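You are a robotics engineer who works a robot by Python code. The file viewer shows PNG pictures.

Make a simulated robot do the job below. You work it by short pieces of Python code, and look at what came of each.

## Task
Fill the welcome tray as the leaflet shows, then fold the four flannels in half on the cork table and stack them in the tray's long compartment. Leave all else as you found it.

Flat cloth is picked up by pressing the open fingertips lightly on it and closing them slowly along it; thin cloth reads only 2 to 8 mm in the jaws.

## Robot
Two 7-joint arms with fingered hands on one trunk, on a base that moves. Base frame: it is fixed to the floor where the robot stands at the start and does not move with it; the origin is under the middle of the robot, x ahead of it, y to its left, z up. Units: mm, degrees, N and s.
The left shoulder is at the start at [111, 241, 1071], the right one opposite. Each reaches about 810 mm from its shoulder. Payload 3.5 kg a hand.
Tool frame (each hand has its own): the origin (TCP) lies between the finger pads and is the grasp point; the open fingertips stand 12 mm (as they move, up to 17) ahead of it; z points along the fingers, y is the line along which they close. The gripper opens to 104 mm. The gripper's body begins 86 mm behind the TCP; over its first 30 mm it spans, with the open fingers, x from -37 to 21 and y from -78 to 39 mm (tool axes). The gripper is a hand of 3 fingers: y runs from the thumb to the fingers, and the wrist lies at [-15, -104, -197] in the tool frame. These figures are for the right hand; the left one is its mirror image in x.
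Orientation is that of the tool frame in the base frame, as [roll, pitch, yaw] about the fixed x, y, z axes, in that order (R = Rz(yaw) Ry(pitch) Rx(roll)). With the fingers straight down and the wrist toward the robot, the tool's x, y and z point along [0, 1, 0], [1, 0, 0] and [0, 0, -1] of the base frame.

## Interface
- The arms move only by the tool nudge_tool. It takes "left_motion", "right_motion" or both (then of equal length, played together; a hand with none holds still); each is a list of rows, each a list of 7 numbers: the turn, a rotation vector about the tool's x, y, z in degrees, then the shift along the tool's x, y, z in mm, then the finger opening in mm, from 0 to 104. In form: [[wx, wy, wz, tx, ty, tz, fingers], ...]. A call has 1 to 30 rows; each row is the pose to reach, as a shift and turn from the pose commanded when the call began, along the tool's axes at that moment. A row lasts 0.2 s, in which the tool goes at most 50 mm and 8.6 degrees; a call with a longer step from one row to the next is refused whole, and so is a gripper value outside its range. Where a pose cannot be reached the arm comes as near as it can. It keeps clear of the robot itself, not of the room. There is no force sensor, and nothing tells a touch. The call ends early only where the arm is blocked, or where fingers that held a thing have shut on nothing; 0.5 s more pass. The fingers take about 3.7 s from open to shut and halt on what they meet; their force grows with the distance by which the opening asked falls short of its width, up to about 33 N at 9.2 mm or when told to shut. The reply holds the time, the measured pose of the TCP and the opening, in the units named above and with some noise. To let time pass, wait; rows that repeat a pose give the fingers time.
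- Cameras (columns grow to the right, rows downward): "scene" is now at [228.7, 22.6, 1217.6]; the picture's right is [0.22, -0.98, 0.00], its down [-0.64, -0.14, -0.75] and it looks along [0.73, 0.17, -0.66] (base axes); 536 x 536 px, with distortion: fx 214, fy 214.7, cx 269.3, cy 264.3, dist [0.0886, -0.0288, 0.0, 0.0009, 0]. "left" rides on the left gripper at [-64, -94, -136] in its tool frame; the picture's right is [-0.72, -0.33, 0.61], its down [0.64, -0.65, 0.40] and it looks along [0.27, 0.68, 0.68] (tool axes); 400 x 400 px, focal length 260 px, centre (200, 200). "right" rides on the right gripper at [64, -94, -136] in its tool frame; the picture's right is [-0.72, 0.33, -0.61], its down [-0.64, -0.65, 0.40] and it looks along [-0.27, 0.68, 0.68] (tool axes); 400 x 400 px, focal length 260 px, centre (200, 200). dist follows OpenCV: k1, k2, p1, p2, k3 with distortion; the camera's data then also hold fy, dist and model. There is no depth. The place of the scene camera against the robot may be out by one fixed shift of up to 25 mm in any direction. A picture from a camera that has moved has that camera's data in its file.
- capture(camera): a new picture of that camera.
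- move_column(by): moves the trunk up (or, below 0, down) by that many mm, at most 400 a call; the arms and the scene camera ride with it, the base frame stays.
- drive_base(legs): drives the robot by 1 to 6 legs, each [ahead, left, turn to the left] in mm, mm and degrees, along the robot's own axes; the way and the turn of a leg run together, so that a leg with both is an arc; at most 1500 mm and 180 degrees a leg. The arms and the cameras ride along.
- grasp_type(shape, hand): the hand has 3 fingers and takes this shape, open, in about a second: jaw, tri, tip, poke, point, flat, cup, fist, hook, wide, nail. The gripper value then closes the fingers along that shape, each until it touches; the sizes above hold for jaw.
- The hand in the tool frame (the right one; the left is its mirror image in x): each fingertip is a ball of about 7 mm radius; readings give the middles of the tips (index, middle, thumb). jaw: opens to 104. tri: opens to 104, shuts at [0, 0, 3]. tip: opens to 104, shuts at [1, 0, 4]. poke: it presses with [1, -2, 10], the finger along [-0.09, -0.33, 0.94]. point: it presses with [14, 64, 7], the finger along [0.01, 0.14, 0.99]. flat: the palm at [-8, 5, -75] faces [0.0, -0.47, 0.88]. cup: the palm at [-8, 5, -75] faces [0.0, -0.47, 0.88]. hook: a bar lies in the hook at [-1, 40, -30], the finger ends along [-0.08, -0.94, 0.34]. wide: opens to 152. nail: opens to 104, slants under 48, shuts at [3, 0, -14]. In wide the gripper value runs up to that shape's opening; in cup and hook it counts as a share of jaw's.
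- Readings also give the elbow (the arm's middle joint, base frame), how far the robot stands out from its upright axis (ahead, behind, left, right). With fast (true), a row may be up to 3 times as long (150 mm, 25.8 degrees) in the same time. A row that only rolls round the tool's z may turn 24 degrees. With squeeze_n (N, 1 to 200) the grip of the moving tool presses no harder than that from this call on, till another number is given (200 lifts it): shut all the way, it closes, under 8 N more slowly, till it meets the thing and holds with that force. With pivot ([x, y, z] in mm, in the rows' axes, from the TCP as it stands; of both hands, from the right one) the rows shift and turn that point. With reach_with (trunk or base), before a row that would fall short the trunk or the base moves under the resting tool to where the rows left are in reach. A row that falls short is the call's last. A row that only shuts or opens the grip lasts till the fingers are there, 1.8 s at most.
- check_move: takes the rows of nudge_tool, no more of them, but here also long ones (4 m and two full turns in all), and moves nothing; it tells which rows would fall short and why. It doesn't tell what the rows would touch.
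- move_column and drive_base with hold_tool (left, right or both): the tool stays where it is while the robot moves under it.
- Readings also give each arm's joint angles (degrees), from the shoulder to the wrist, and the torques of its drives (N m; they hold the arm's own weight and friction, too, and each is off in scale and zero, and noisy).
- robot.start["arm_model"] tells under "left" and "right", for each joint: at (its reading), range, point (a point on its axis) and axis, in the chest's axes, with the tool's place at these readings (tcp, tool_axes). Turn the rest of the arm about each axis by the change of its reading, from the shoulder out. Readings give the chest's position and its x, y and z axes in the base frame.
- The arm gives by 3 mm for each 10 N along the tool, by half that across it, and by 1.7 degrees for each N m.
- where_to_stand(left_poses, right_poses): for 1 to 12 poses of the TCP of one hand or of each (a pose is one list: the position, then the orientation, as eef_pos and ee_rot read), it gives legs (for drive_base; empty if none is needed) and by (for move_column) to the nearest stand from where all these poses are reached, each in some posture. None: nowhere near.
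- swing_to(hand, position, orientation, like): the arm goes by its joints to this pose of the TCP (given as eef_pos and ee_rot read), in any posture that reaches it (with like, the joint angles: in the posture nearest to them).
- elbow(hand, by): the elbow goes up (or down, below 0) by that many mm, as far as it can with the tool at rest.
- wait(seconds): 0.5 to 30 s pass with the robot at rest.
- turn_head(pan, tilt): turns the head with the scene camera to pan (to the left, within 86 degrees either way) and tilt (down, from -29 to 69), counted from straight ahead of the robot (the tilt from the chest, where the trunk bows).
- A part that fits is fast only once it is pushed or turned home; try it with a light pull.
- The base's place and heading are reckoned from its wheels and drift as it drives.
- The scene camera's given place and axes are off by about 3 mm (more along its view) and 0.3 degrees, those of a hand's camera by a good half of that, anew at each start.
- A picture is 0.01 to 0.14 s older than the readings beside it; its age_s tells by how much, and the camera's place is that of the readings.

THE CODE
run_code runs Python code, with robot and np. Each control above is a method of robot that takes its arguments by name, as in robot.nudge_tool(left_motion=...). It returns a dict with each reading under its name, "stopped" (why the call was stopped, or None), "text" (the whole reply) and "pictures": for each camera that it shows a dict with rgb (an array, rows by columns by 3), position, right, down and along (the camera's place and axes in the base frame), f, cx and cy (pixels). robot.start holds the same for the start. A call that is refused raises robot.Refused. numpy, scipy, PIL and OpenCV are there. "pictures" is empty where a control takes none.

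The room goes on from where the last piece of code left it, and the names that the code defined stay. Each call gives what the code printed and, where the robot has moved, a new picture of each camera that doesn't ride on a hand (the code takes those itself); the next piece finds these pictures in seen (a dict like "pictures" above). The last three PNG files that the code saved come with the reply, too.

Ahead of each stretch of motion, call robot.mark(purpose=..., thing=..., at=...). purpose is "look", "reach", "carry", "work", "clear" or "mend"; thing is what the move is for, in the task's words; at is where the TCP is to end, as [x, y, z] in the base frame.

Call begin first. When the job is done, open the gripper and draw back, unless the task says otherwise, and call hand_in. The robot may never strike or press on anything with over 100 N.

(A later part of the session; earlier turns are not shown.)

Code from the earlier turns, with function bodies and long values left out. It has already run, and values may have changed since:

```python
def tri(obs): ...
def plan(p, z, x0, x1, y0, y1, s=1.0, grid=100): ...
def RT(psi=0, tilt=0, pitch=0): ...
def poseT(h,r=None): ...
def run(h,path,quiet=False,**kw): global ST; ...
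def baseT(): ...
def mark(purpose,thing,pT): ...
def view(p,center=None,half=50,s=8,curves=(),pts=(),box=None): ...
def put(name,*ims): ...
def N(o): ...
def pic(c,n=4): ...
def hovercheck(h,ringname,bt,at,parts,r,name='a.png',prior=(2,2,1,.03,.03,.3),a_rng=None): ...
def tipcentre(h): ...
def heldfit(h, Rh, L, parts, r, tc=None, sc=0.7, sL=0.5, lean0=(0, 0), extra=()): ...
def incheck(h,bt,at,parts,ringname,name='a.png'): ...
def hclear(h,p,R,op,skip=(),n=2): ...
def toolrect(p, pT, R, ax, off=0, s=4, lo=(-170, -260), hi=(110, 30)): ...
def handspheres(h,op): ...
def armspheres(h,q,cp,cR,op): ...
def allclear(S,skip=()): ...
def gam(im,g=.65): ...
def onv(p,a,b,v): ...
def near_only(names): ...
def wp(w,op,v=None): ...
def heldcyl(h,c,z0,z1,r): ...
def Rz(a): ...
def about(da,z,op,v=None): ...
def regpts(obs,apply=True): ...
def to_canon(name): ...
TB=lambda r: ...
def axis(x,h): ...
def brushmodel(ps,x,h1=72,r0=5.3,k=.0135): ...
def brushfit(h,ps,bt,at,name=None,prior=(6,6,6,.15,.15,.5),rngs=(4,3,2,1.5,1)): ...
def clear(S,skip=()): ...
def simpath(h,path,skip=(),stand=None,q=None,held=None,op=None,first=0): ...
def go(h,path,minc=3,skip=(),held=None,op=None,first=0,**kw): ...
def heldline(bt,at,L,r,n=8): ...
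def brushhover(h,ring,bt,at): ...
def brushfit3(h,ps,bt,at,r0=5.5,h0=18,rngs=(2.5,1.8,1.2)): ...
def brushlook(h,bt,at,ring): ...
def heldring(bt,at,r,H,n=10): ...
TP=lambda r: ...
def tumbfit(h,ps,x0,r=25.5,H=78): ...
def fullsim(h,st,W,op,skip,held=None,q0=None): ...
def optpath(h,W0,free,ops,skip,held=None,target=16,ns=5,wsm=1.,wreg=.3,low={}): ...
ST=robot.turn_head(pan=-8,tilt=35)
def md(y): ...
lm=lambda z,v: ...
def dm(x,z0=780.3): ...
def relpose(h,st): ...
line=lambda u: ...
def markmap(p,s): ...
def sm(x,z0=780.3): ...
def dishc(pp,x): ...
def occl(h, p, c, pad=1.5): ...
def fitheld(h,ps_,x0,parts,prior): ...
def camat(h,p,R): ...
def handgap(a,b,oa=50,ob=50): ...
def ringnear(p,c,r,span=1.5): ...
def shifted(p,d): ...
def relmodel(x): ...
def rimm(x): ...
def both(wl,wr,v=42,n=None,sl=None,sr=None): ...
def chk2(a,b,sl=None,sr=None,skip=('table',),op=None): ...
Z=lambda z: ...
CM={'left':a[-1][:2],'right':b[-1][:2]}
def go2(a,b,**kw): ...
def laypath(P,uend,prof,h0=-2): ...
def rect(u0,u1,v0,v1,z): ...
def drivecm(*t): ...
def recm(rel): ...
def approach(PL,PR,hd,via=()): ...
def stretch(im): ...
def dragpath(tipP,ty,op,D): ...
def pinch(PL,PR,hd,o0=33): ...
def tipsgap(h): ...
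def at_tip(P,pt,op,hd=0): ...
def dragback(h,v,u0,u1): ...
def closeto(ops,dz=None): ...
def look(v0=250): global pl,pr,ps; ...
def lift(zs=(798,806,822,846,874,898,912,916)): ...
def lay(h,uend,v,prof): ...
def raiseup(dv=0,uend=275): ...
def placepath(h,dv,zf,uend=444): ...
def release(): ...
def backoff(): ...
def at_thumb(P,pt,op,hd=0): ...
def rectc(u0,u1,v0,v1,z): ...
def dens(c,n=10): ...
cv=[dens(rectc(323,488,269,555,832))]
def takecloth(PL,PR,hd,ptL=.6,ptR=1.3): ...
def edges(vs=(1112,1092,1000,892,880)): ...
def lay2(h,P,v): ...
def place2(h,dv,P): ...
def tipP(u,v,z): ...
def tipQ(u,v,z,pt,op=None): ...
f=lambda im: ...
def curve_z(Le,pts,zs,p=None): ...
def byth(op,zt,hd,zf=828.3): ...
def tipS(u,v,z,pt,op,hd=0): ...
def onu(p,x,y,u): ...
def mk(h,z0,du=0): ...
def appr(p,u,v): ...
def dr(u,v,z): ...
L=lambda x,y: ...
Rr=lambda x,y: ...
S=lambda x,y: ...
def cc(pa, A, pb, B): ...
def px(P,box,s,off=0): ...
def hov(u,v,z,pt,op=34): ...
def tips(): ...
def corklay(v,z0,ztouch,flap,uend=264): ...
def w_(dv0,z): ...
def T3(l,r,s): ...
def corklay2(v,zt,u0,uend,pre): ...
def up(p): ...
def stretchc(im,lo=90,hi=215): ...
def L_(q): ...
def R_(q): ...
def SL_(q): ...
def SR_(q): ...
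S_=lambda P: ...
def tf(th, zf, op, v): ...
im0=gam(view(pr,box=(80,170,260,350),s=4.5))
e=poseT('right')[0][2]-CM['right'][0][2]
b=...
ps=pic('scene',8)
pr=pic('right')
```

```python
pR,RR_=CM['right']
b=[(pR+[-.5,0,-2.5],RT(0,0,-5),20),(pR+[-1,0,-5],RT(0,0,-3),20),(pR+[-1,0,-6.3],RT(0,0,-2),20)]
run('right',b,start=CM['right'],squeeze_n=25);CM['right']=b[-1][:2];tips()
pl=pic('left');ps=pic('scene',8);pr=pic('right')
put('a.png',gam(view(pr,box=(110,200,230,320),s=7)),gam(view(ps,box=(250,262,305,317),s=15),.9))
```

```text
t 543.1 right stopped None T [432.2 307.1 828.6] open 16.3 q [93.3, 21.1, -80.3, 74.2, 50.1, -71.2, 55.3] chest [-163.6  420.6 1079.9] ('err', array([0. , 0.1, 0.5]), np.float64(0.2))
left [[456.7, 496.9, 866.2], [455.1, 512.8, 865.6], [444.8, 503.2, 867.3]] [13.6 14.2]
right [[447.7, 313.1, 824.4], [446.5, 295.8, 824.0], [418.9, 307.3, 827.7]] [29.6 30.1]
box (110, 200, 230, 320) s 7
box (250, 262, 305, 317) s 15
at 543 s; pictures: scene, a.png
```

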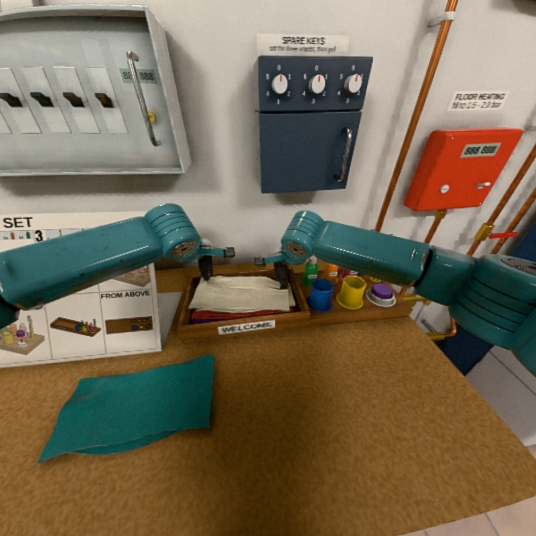

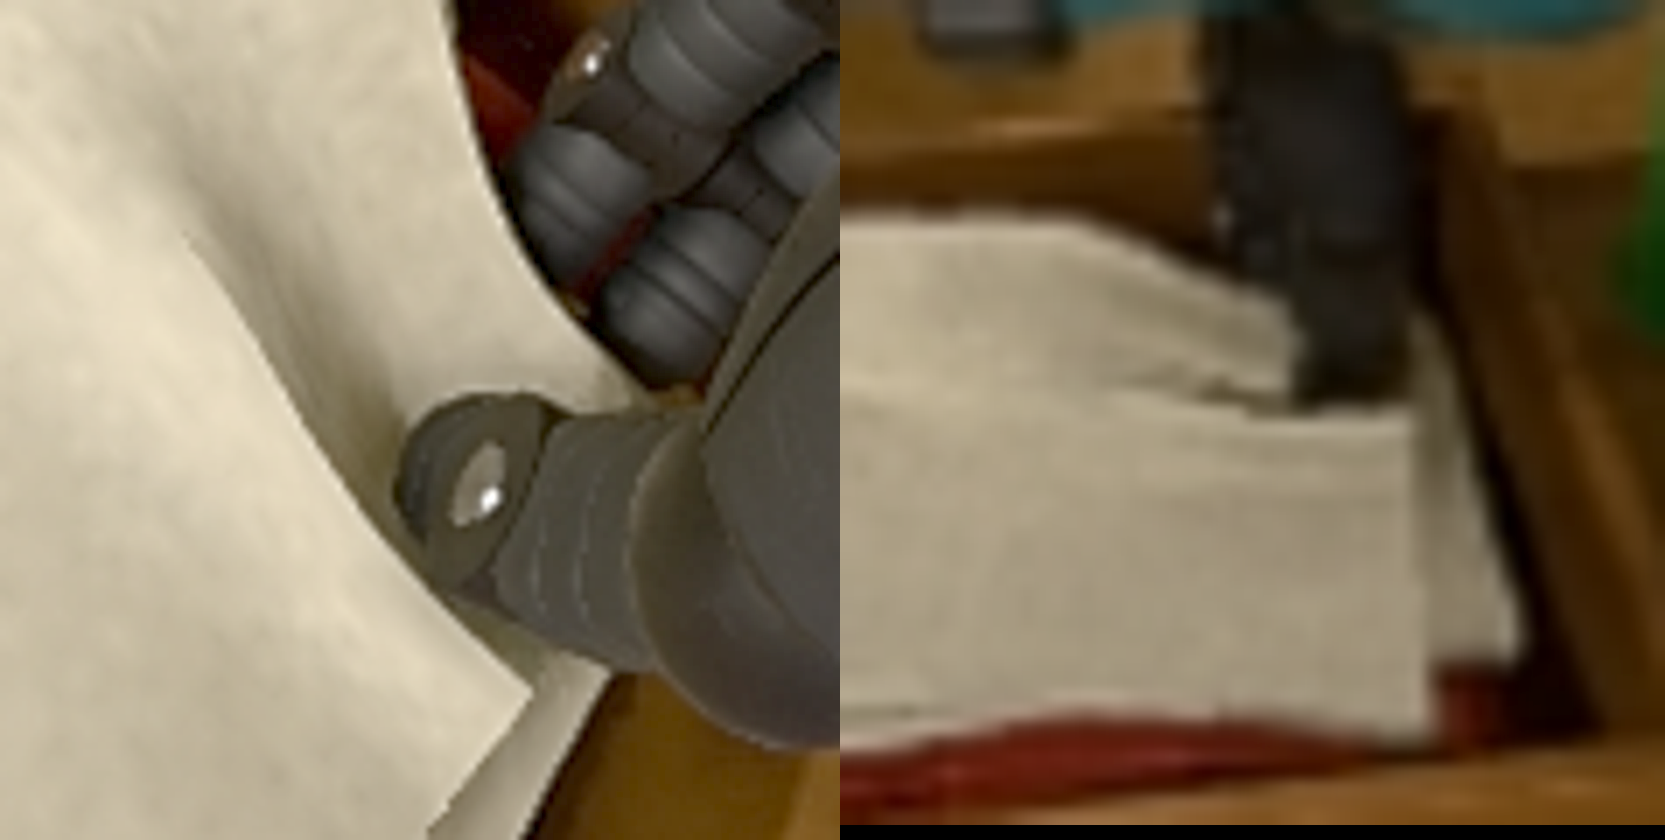

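```python
pR,RR_=CM['right']
b=[(pR+[du,0,dz],RT(0,0,pt),o) for du,dz,pt,o in ((-1,-1,-1,16),(-2,-1.8,0,12),(-3,-2.2,0,8),(-3.5,-2.2,0,0),(-3.5,-2.2,0,0))]
run('right',b,start=CM['right'],squeeze_n=25);CM['right']=b[-1][:2];tips()
pr=pic('right');im0=gam(view(pr,box=(110,200,230,320),s=6.5))
if not ST['stopped'] and tipsgap('right').min()>14:
    pR,RR_=CM['right']
    b=[(pR+[du,0,dz],RR_,0) for du,dz in ((0,4),(2,14),(5,27),(8,36))]
    run('right',b,start=CM['right'],squeeze_n=25);CM['right']=b[-1][:2];tips()
pl=pic('left');ps=pic('scene',8);pr=pic('right')
put('a.png',im0,gam(view(pr,box=(0,140,260,400),s=3)))
put('b.png',gam(view(ps,center=[405,412,820],half=75,s=7,curves=cv)))
```

```text
t 544.8 right stopped None T [428.9 306.8 826.7] open 6.8 q [92.4, 22.7, -80.6, 77.8, 47.4, -70.7, 58.1] chest [-163.6  420.6 1079.9] ('err', array([ 0.2, -0.2,  0.8]), np.float64(0.13))
left [[456.7, 496.8, 866.2], [455.1, 512.7, 865.6], [444.8, 503.1, 867.3]] [13.6 14.2]
right [[438.2, 311.6, 823.5], [437.1, 296.0, 823.6], [423.6, 307.3, 825.4]] [15.3 17.7]
box (110, 200, 230, 320) s 6.5
t 546.1 right stopped None T [436.8 307.3 862.2] open 0.8 q [95.6, 21.6, -78.4, 75.8, 50.2, -73.4, 55.0] chest [-163.4  420.7 1079.9] ('err', array([0.1, 0.3, 0.3]), np.float64(0.08))
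left [[456.8, 496.9, 866.0], [455.2, 512.7, 865.4], [444.9, 503.2, 867.1]] [13.6 14.2]
right [[444.0, 320.4, 858.0], [440.3, 295.3, 860.3], [432.9, 309.9, 860.7]] [15.4 16.4]
box (0, 140, 260, 400) s 3
box (169, 221, 319, 371) s 7
at 547 s; pictures: scene, a.png, b.png
```

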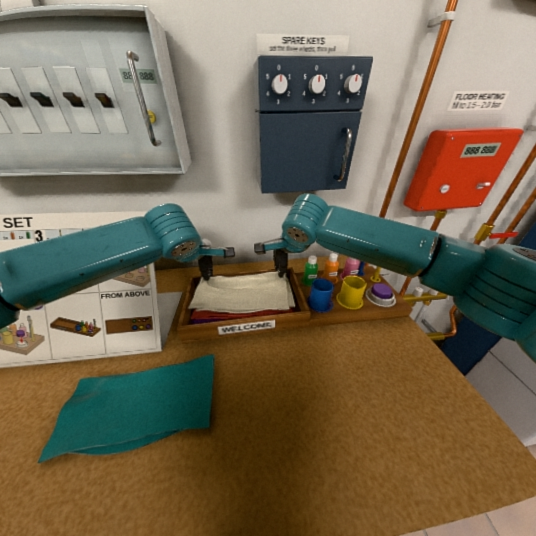

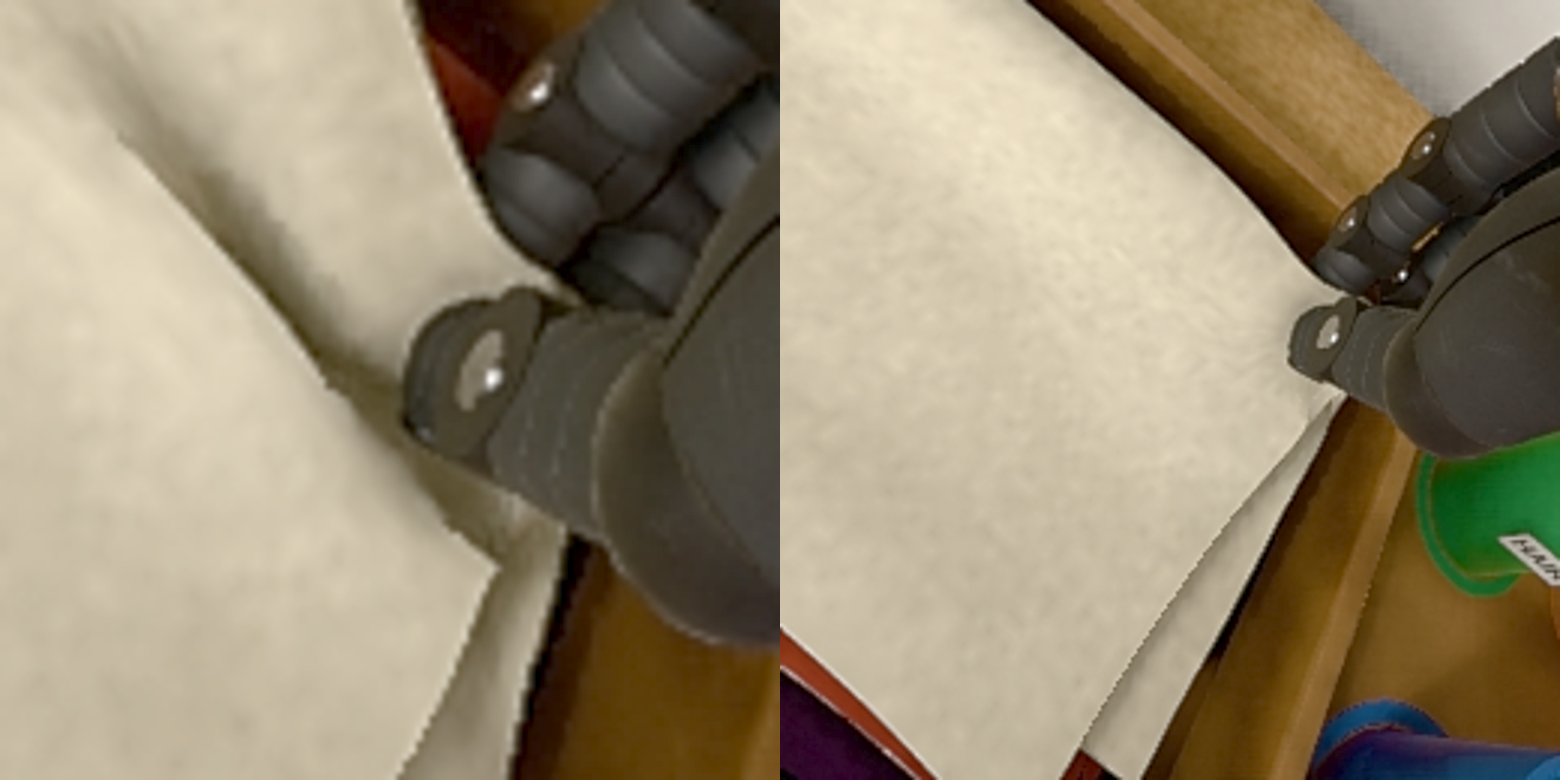

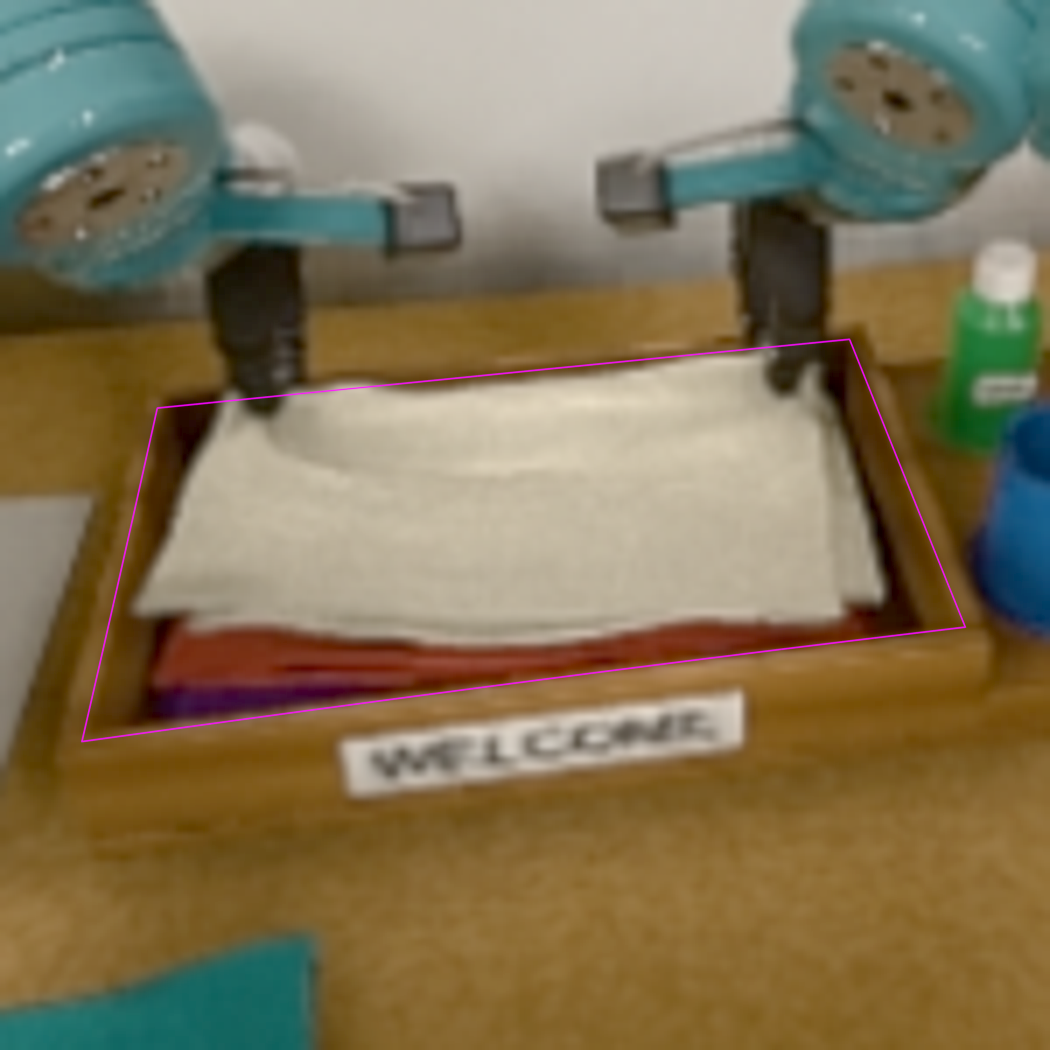

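```python
mark('mend','cream flannel',(372,310,972))
wl=[(np.array([436,504,905.]),RT(0,0,3),0,16),(np.array([412,506,942.]),RT(0,0,2),0,20),(np.array([378,508,972.]),RT(0,0,1),0,20)]
wr=[(np.array([427,308,902.]),RT(0,0,0),0,16),(np.array([405,309,941.]),RT(0,0,0),0,20),(np.array([374,310,972.]),RT(0,0,1),0,20)]
a,b=both(wl,wr,sl=CM['left'],sr=CM['right'])
d,g,ok=chk2(a,b,CM['left'],CM['right'],op=8);assert ok and d>5 and g>5
go2(a,b);tips()
pl=pic('left');ps=pic('scene',8);pr=pic('right')
put('a.png',gam(view(pl,box=(100,100,400,400),s=2.66),.8),gam(view(pr,box=(0,100,300,400),s=2.66),.8))
put('b.png',gam(view(ps,center=[405,412,850],half=75,s=7,curves=cv),.85))
```

```text
sim left rows 9 ikerr 0.0 margin 32 q [114.  27. -86.  93.  64. -83.  67.] [('wback', 45, (0, 0)), ('wleft', 50, (0, 9)), ('leaflet', 52, (1, 33)), ('tfloor', 72, (0, 18))]
 sim right rows 9 ikerr 0.0 margin 32 q [113.  28. -84.  94.  64. -83.  65.] [('wright', 34, (0, 9)), ('wback', 47, (0, 0)), ('green', 50, (0, 10)), ('greencap', 55, (0, 13))]
 gap 25 every row is in reach
t 548.9 left stopped None T [378.3 508.2 971.5] open 0.0 q [109.2, 26.1, -79.3, 92.5, 59.9, -87.0, 65.1] chest [-163.5  420.6 1080.1] ('err', array([ 0.3,  0.2, -0.5]), np.float64(0.16))
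t 548.9 right stopped None T [374.5 309.7 972.4] open 0.0 q [105.1, 27.0, -73.4, 93.5, 57.4, -89.3, 61.0] chest [-163.5  420.6 1080.1] ('err', array([ 0.5, -0.3,  0.4]), np.float64(0.08))
left [[385.8, 503.0, 968.2], [384.2, 518.9, 967.7], [373.7, 510.7, 968.8]] [14.4 13.4]
right [[385.0, 317.3, 968.3], [377.6, 298.8, 970.7], [370.5, 313.9, 971.1]] [15.2 16.7]
box (100, 100, 400, 400) s 2.66
box (0, 100, 300, 400) s 2.66
box (168, 213, 318, 363) s 7
at 550 s; pictures: scene, a.png, b.png
```

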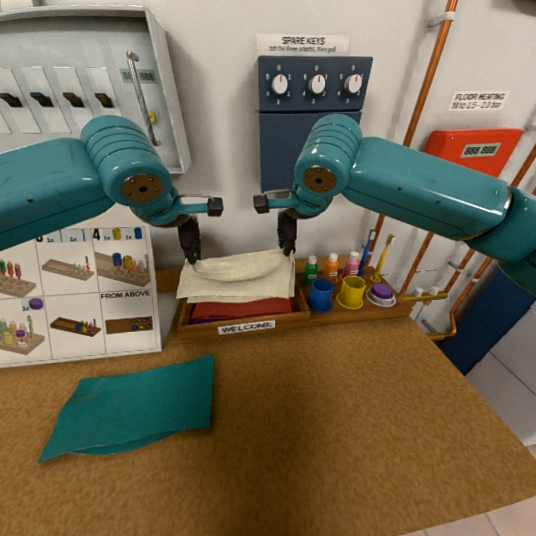

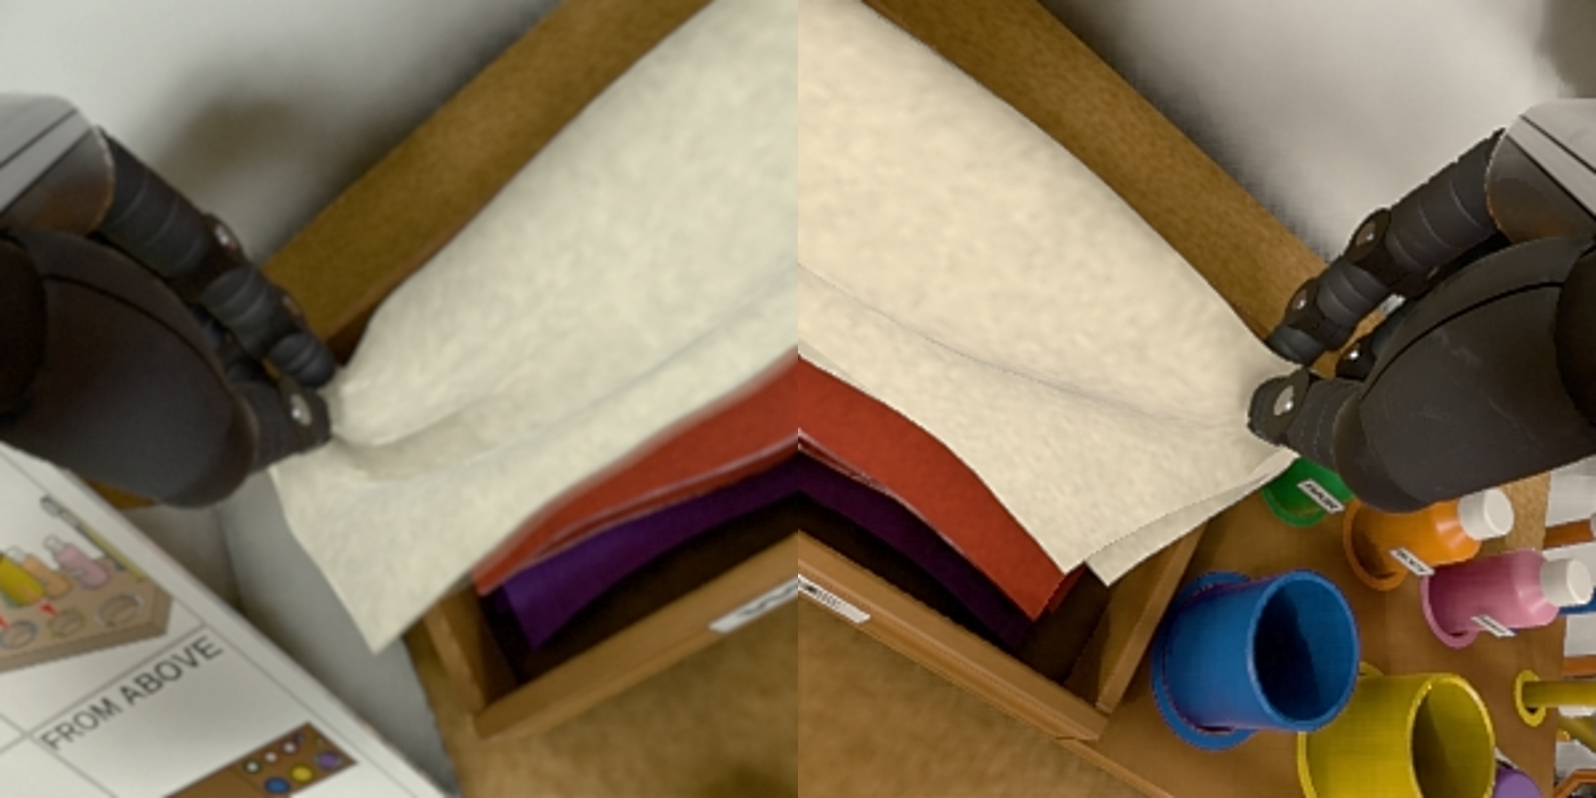

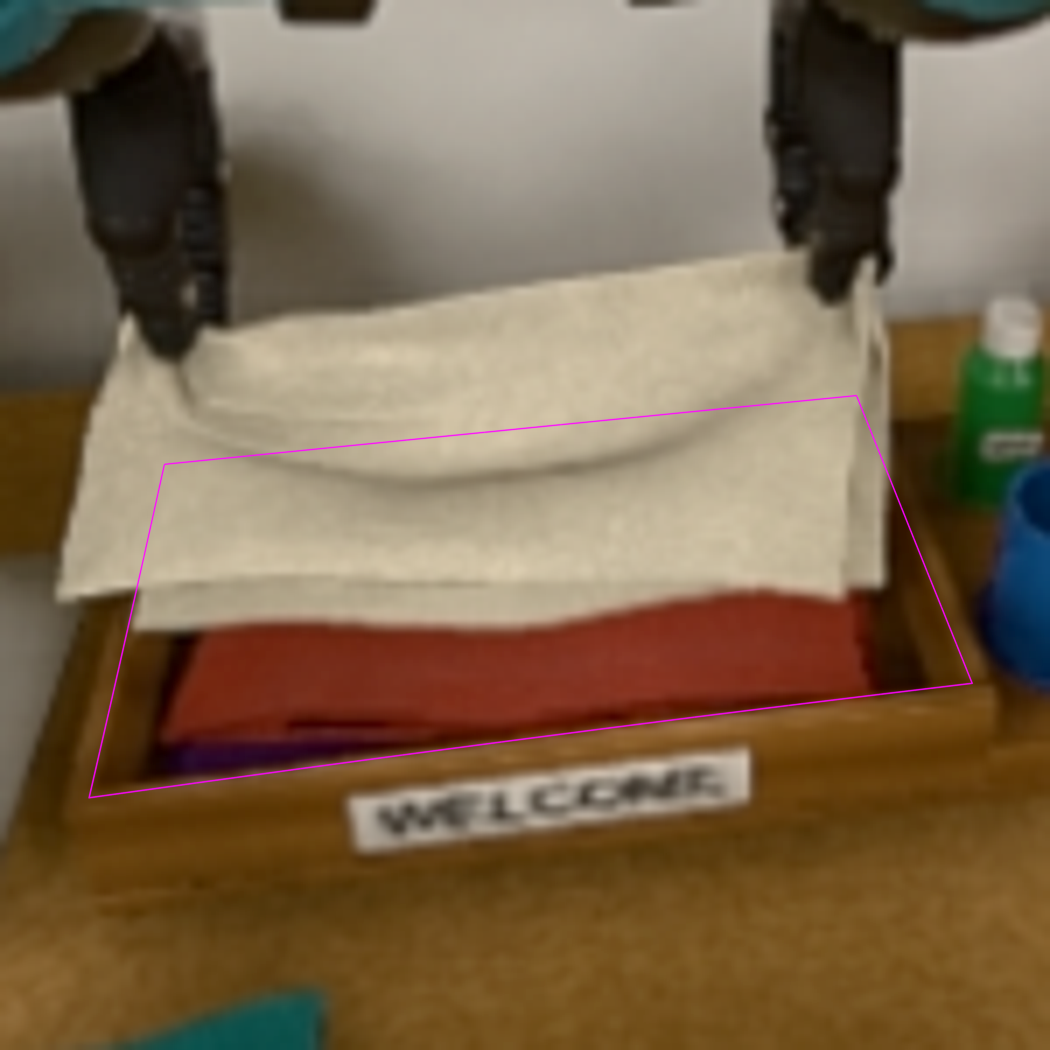

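```python
S_=lambda P:px(P,(168,213),7)
print('top L',tri([(pl,*px([(375,653)],(100,100),2.66)[0]),(ps,*S_([(58,602)])[0])]))
print('top R',tri([(pr,*px([(1065,573)],(0,100),2.66,798)[0]),(ps,*S_([(843,600)])[0])]))
print('bot R',tri([(pr,*px([(1108,585)],(0,100),2.66,798)[0]),(ps,*S_([(885,585)])[0])]))
for u in (355,370,385): print('bot L',onu(ps,*S_([(133,630)])[0],u),'mid',onu(ps,*S_([(500,630)])[0],u),'mid top',onu(ps,*S_([(500,583)])[0],u))
print('red FL',tri([(pl,*px([(478,595)],(100,100),2.66)[0]),(ps,*S_([(162,738)])[0])]))
```

```text
top L (array([339.1, 551.8, 899.7]), [0.3, 0.3])
top R (array([345. , 309.7, 855.6]), [0.0, 0.0])
bot R (array([348.7, 294.6, 856.7]), [0.4, 0.4])
bot L [355.  539.2 869.8] mid [355.  425.6 850.2] mid top [355.  423.9 871.5]
bot L [370.  544.4 855.6] mid [370.  426.2 835.3] mid top [370.  424.4 857.4]
bot L [385.  549.6 841.5] mid [385.  426.8 820.3] mid top [385.  424.9 843.3]
red FL (array([360.7, 543.1, 813.6]), [0.8, 0.8])
at 550 s; pictures: none, as the robot has not moved
```

```python
mark('mend','cream flannel',(256,214,800))
a,b=both([(np.array([345,508,988.]),RT(0,0,1),0,16)],[(np.array([345,310,988.]),RT(0,0,1),0,16)],sl=CM['left'],sr=CM['right'])
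d,g,ok=chk2(a,b,CM['left'],CM['right'],op=8);assert ok and d>5 and g>5
go2(a,b)
b0=baseT();rel=drivecm((b0[0]-77,b0[1],-0.8));recm(rel);print(CM['left'][0],CM['right'][0])
def full2(v0,zt,uend):
    r=[(np.array([u,v0+dv,z]),RT(0,0,pt),0) for u,dv,z,pt in ((255,-8,987,0),(228,-32,982,-2),(198,-62,972,-5),(170,-85,956,-9),(147,-95,938,-12),(131,-97,920,-15),(123,-97,907,-16))]
    return r+corklay2(v0-97,zt,122,uend,[])
a=full2(508,899,258);b=full2(310,898,256)
d,g,ok=chk2(a,b,CM['left'],CM['right'],op=8);assert ok and d>5 and g>5
go2(a,b);tips()
pl=pic('left');ps=pic('scene',8);pr=pic('right')
put('a.png',gam(view(pl,box=(0,0,400,400),s=2)),gam(view(pr,box=(0,0,400,400),s=2)))
put('b.png',gam(plan(ps,785,60,310,150,500,2.5)))
```

```text
sim left rows 4 ikerr 0.0 margin 29 q [119.  29. -88. 100.  68. -85.  72.] [('leaflet', 65, (0, 13)), ('fusehandle', 108, (0, 31)), ('fuse', 119, (0, 17)), ('wleft', 135, (0, 9))]
 sim right rows 4 ikerr 0.1 margin 27 q [116.  31. -85. 100.  66. -85.  69.] [('blue', 106, (0, 9)), ('key', 110, (0, 5)), ('greencap', 117, (0, 9)), ('green', 129, (0, 9))]
 gap 28 every row is in reach
t 551.0 left stopped None T [345.  508.6 987.4] open 0.0 q [111.5, 28.5, -78.9, 100.4, 62.4, -90.9, 69.6] chest [-163.8  420.6 1080.7] ('err', array([ 0. ,  0.6, -0.6]), np.float64(0.16))
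t 551.0 right stopped None T [345.5 310.2 988.3] open 0.0 q [106.2, 28.8, -71.9, 100.2, 59.2, -93.7, 64.5] chest [-163.8  420.6 1080.7] ('err', array([0.5, 0.2, 0.3]), np.float64(0.08))
t 552.5 stopped None baseT [-326.7  422.5   -0.5] L [268.5 508.  987.1] R [268.7 310.2 988.2]
[268.5 507.4 987.7] [268.2 310.  987.9]
 sim left rows 15 ikerr 0.1 margin 25 q [  98.   13. -104.  100.   29.  -82.  101.] [('wfront', 19, (14, 4)), ('tfloor', 35, (14, 1)), ('wleft', 123, (14, 13)), ('wright', 126, (14, 4))]
 sim right rows 15 ikerr 0.1 margin 15 q [ 87.  52. -92. 118.  23. -67.  81.] [('trayblock', 33, (14, 3)), ('wright', 41, (14, 4)), ('wfront', 42, (14, 4)), ('blue', 43, (14, 4))]
 gap 28 every row is in reach
t 556.4 left stopped None T [257.8 412.8 801.1] open 0.0 q [97.0, 13.2, -102.2, 100.3, 28.4, -82.2, 99.5] chest [-241.5  420.8 1080.7] ('err', array([-0.2,  1.8,  1.1]), np.float64(0.18))
t 556.4 right stopped None T [254.9 214.1 801. ] open 0.0 q [77.2, 51.2, -78.9, 117.7, 22.1, -69.2, 74.1] chest [-241.5  420.8 1080.7] ('err', array([-1.1,  1.1,  1. ]), np.float64(0.15))
left [[265.8, 407.7, 799.6], [264.4, 423.6, 798.7], [252.9, 414.7, 799.6]] [14.7 14.5]
right [[265.8, 222.4, 799.6], [258.4, 203.2, 800.0], [251.0, 217.1, 799.2]] [15.7 15.8]
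box (0, 0, 400, 400) s 2
box (0, 0, 400, 400) s 2
at 556 s; pictures: scene, a.png, b.png
```

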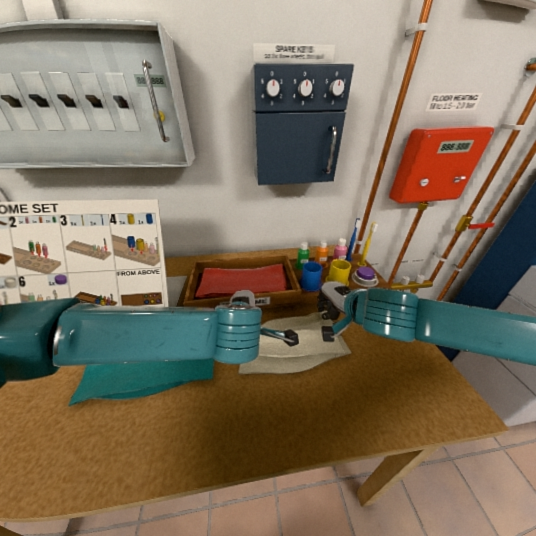

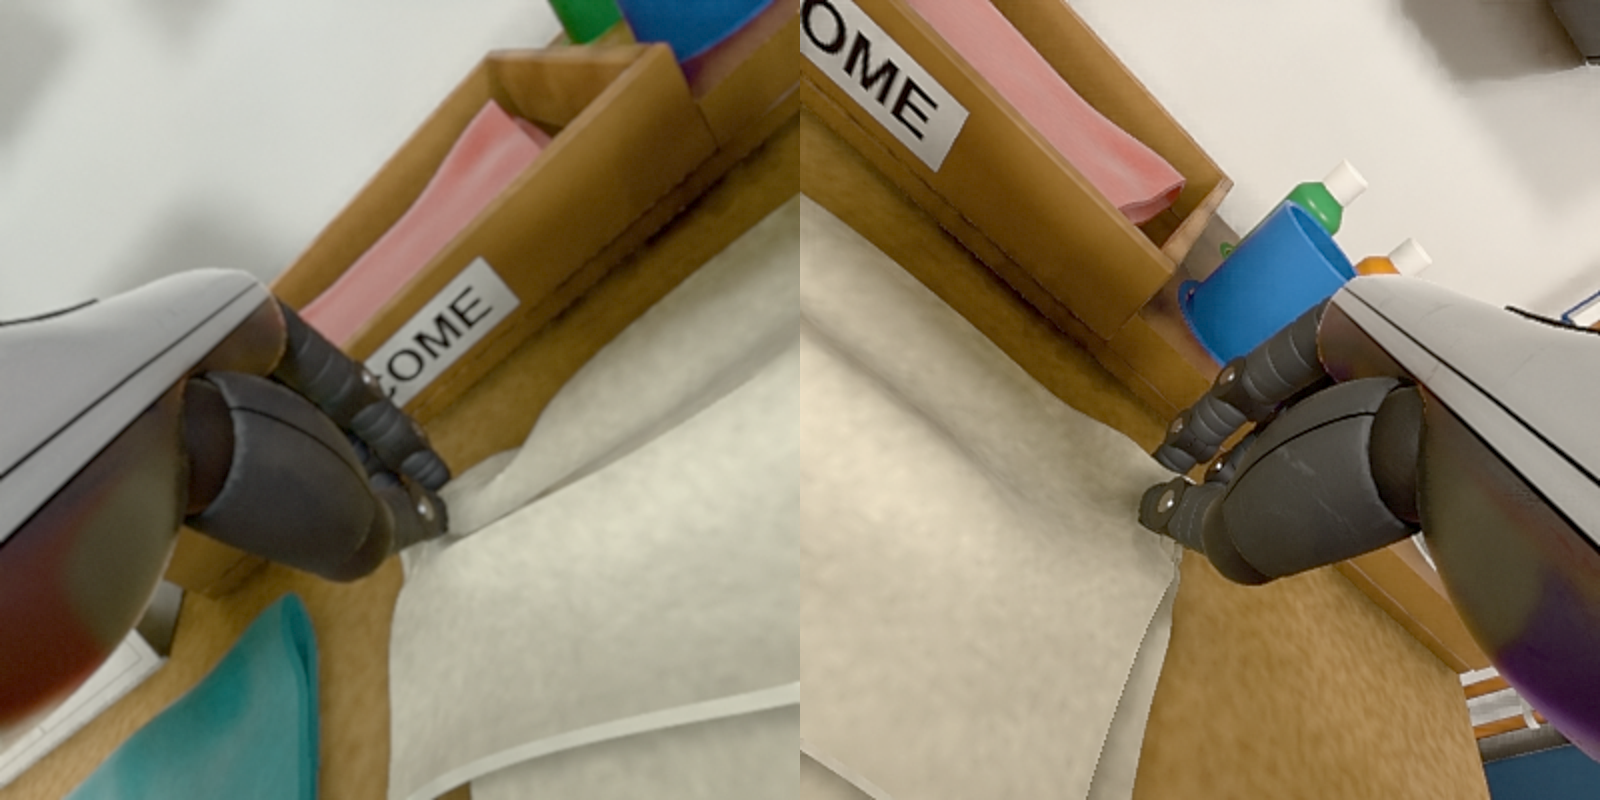

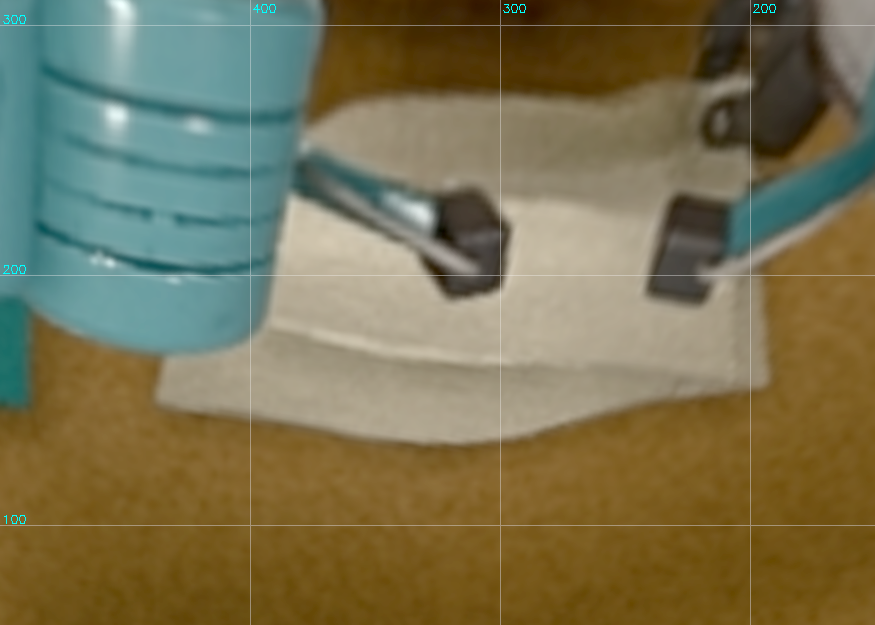

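```python
mark('mend','cream flannel',(168,228,828))
(pL,RL_),(pR,RR_)=CM['left'],CM['right']
go2([(pL+[-2,0,2],RT(0,0,13),22)],[(pR+[-2,0,1],RT(0,0,13),22)])
def appr(p,u,v):
    return [(p+[-3,0,13],RT(0,0,11),28,12),(p+[-10,0,36],RT(0,0,5),30,20),at_tip([u+12,v,836],-11,30)+(24,),at_tip([u,v,822],-16,30)+(14,)]
a,b=both(appr(pL,212,422),appr(pR,190,226),sl=CM['left'],sr=CM['right'])
d,g,ok=chk2(a,b,CM['left'],CM['right']);assert ok and d>2 and g>3
go2(a,b);tips()
pl=pic('left');ps=pic('scene',8);pr=pic('right')
put('a.png',gam(view(pl,box=(100,100,400,400),s=2.66),.9),gam(view(pr,box=(0,100,300,400),s=2.66),.9))
put('b.png',gam(plan(ps,785,60,310,150,500,2.5),.9))
put('c.png',gam(plan(pl,787,100,310,300,490,3.5),.9),gam(plan(pr,787,100,310,160,350,3.5),.9))
```

```text
t 557.1 left stopped None T [256.1 412.1 801.2] open 17.7 q [97.1, 13.1, -101.8, 100.2, 29.6, -82.4, 98.9] chest [-240.9  420.8 1080.5] ('err', array([ 0.1,  1.1, -0.8]), np.float64(0.28))
t 557.1 right stopped None T [253.8 213.  802.2] open 17.2 q [77.5, 51.5, -78.6, 117.9, 23.5, -69.4, 73.5] chest [-240.9  420.8 1080.5] ('err', array([-0.2,  0. ,  1.2]), np.float64(0.25))
 sim left rows 8 ikerr 0.0 margin 30 q [105.  15. -95.  97.  69. -83.  85.] [('wfront', 18, (0, 4)), ('tfloor', 33, (0, 0)), ('wleft', 122, (0, 13)), ('wright', 126, (0, 4))]
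 sim right rows 8 ikerr 0.1 margin 25 q [ 95.  49. -84. 117.  65. -84.  67.] [('trayblock', 31, (0, 2)), ('blue', 39, (1, 4)), ('wright', 40, (0, 4)), ('wfront', 41, (0, 4))]
 gap 28 every row is in reach
t 559.5 left stopped None T [191.6 423.1 831.2] open 30.1 q [100.2, 15.6, -89.9, 97.3, 64.6, -87.1, 83.2] chest [-241.   420.8 1080.8] ('err', array([-0.4,  1.1, -0.7]), np.float64(0.46))
t 559.5 right stopped None T [169.7 226.2 832.2] open 29.2 q [88.0, 48.5, -75.1, 117.3, 62.4, -88.3, 65.1] chest [-241.   420.8 1080.8] ('err', array([-0.3,  0.2,  0.3]), np.float64(0.02))
left [[211.6, 416.1, 821.3], [211.3, 434.6, 821.8], [167.5, 422.1, 835.3]] [46.7 47.5]
right [[189.7, 231.6, 821.8], [189.2, 215.2, 822.3], [146.5, 225.9, 835.8]] [45.8 46.1]
box (100, 100, 400, 400) s 2.66
box (0, 100, 300, 400) s 2.66
at 559 s; pictures: scene, a.png, b.png, c.png
```

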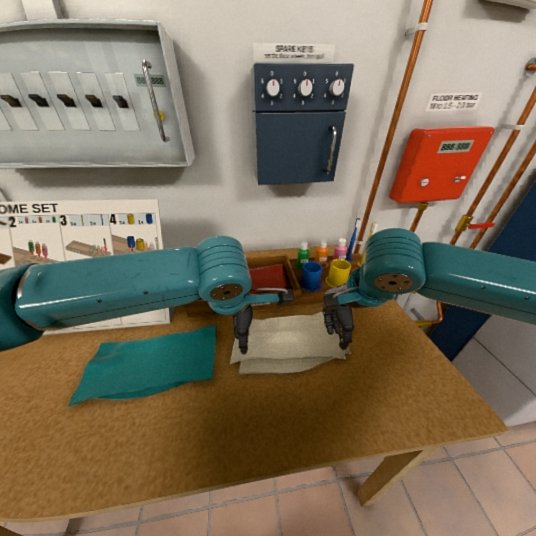

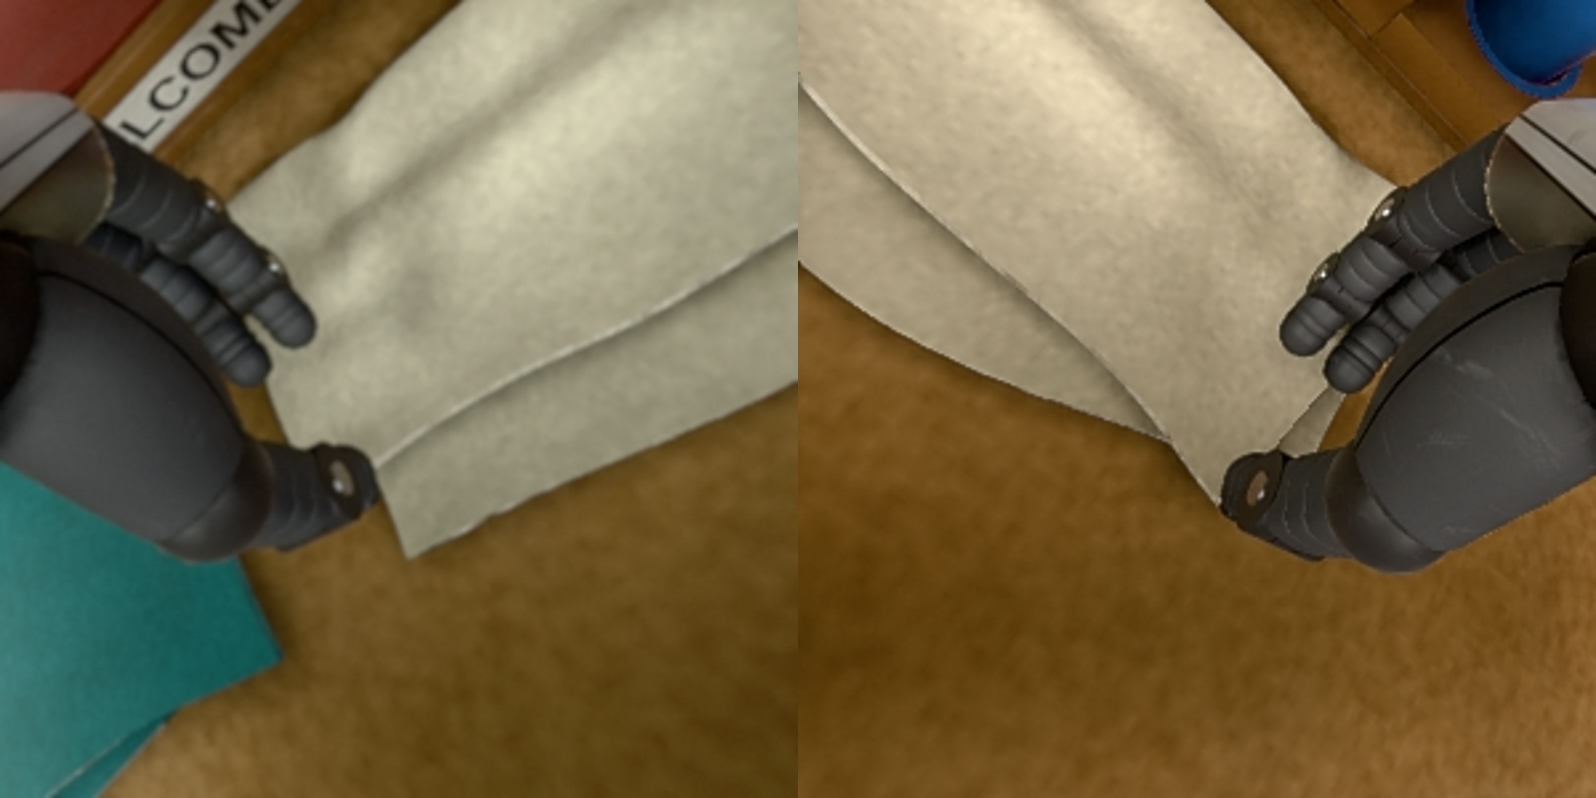

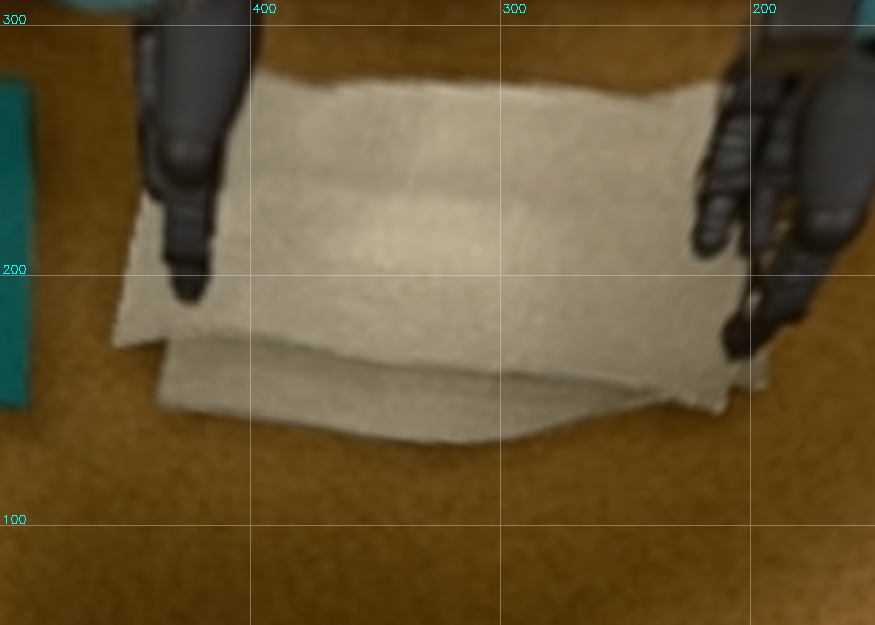

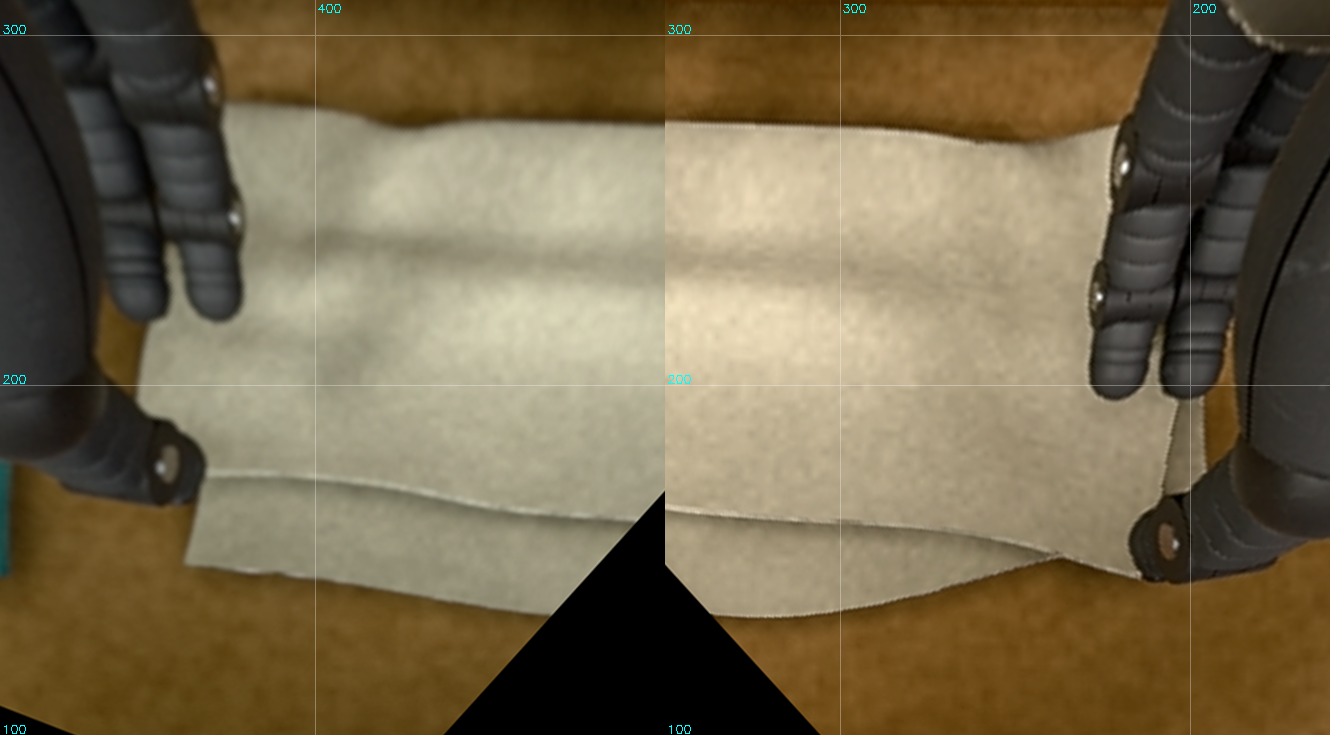

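```python
mark('work','cream flannel',(166,214,804))
a=[dr(210,418,808),dr(208,415,799),dr(208,415,795.3),dr(208,415,795),dr(204,413,795),dr(197,409.5,795),dr(190,406,795)]
b=[dr(188,227,808),dr(187,228,799),dr(187,228,794.2),dr(187,228,793.9),dr(186.6,226.5,793.9),dr(186,223.5,793.9),dr(185.3,220.5,793.9)]
d,g,ok=chk2(a,b,CM['left'],CM['right']);assert ok and d>2 and g>3
go2(a,b);tips()
def lookc(v0=150,u0=90):
    global pl,ps,pr
    pl=pic('left');ps=pic('scene',8);pr=pic('right')
    put('b.png',gam(plan(ps,785,60,310,v0,v0+350,2.5),.9))
    put('c.png',gam(plan(pl,787,u0,u0+210,v0+140,v0+330,3.5),.9),gam(plan(pr,787,u0,u0+210,v0+10,v0+200,3.5),.9))
lookc()
```

```text
sim left rows 7 ikerr 0.0 margin 31 q [102.  13. -98.  99.  66. -82.  90.] [('wfront', 64, (0, 4)), ('tfloor', 73, (3, 4)), ('wleft', 133, (0, 13)), ('wright', 147, (1, 4))]
 sim right rows 7 ikerr 0.0 margin 26 q [ 93.  51. -87. 118.  62. -80.  68.] [('wright', 90, (0, 4)), ('wfront', 90, (0, 4)), ('trayblock', 92, (3, 4)), ('tfloor', 95, (3, 4))]
 gap 16 every row is in reach
t 561.4 left stopped None T [170.3 407.7 804.4] open 30.9 q [97.8, 13.2, -92.3, 99.0, 61.9, -86.6, 87.9] chest [-240.9  420.9 1080.5] ('err', array([ 0.4,  1.7, -0.5]), np.float64(0.33))
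t 561.4 right stopped None T [165.4 221.5 804.8] open 29.1 q [84.5, 49.7, -76.3, 117.8, 58.8, -85.3, 65.2] chest [-240.9  420.9 1080.5] ('err', array([0.2, 1. , 1. ]), np.float64(0.18))
left [[191.0, 402.8, 793.9], [191.3, 419.0, 793.9], [146.3, 406.7, 808.6]] [47.3 49. ]
right [[185.5, 227.0, 794.4], [185.0, 210.6, 794.9], [142.2, 221.2, 808.4]] [45.8 46.1]
at 561 s; pictures: scene, b.png, c.png
```

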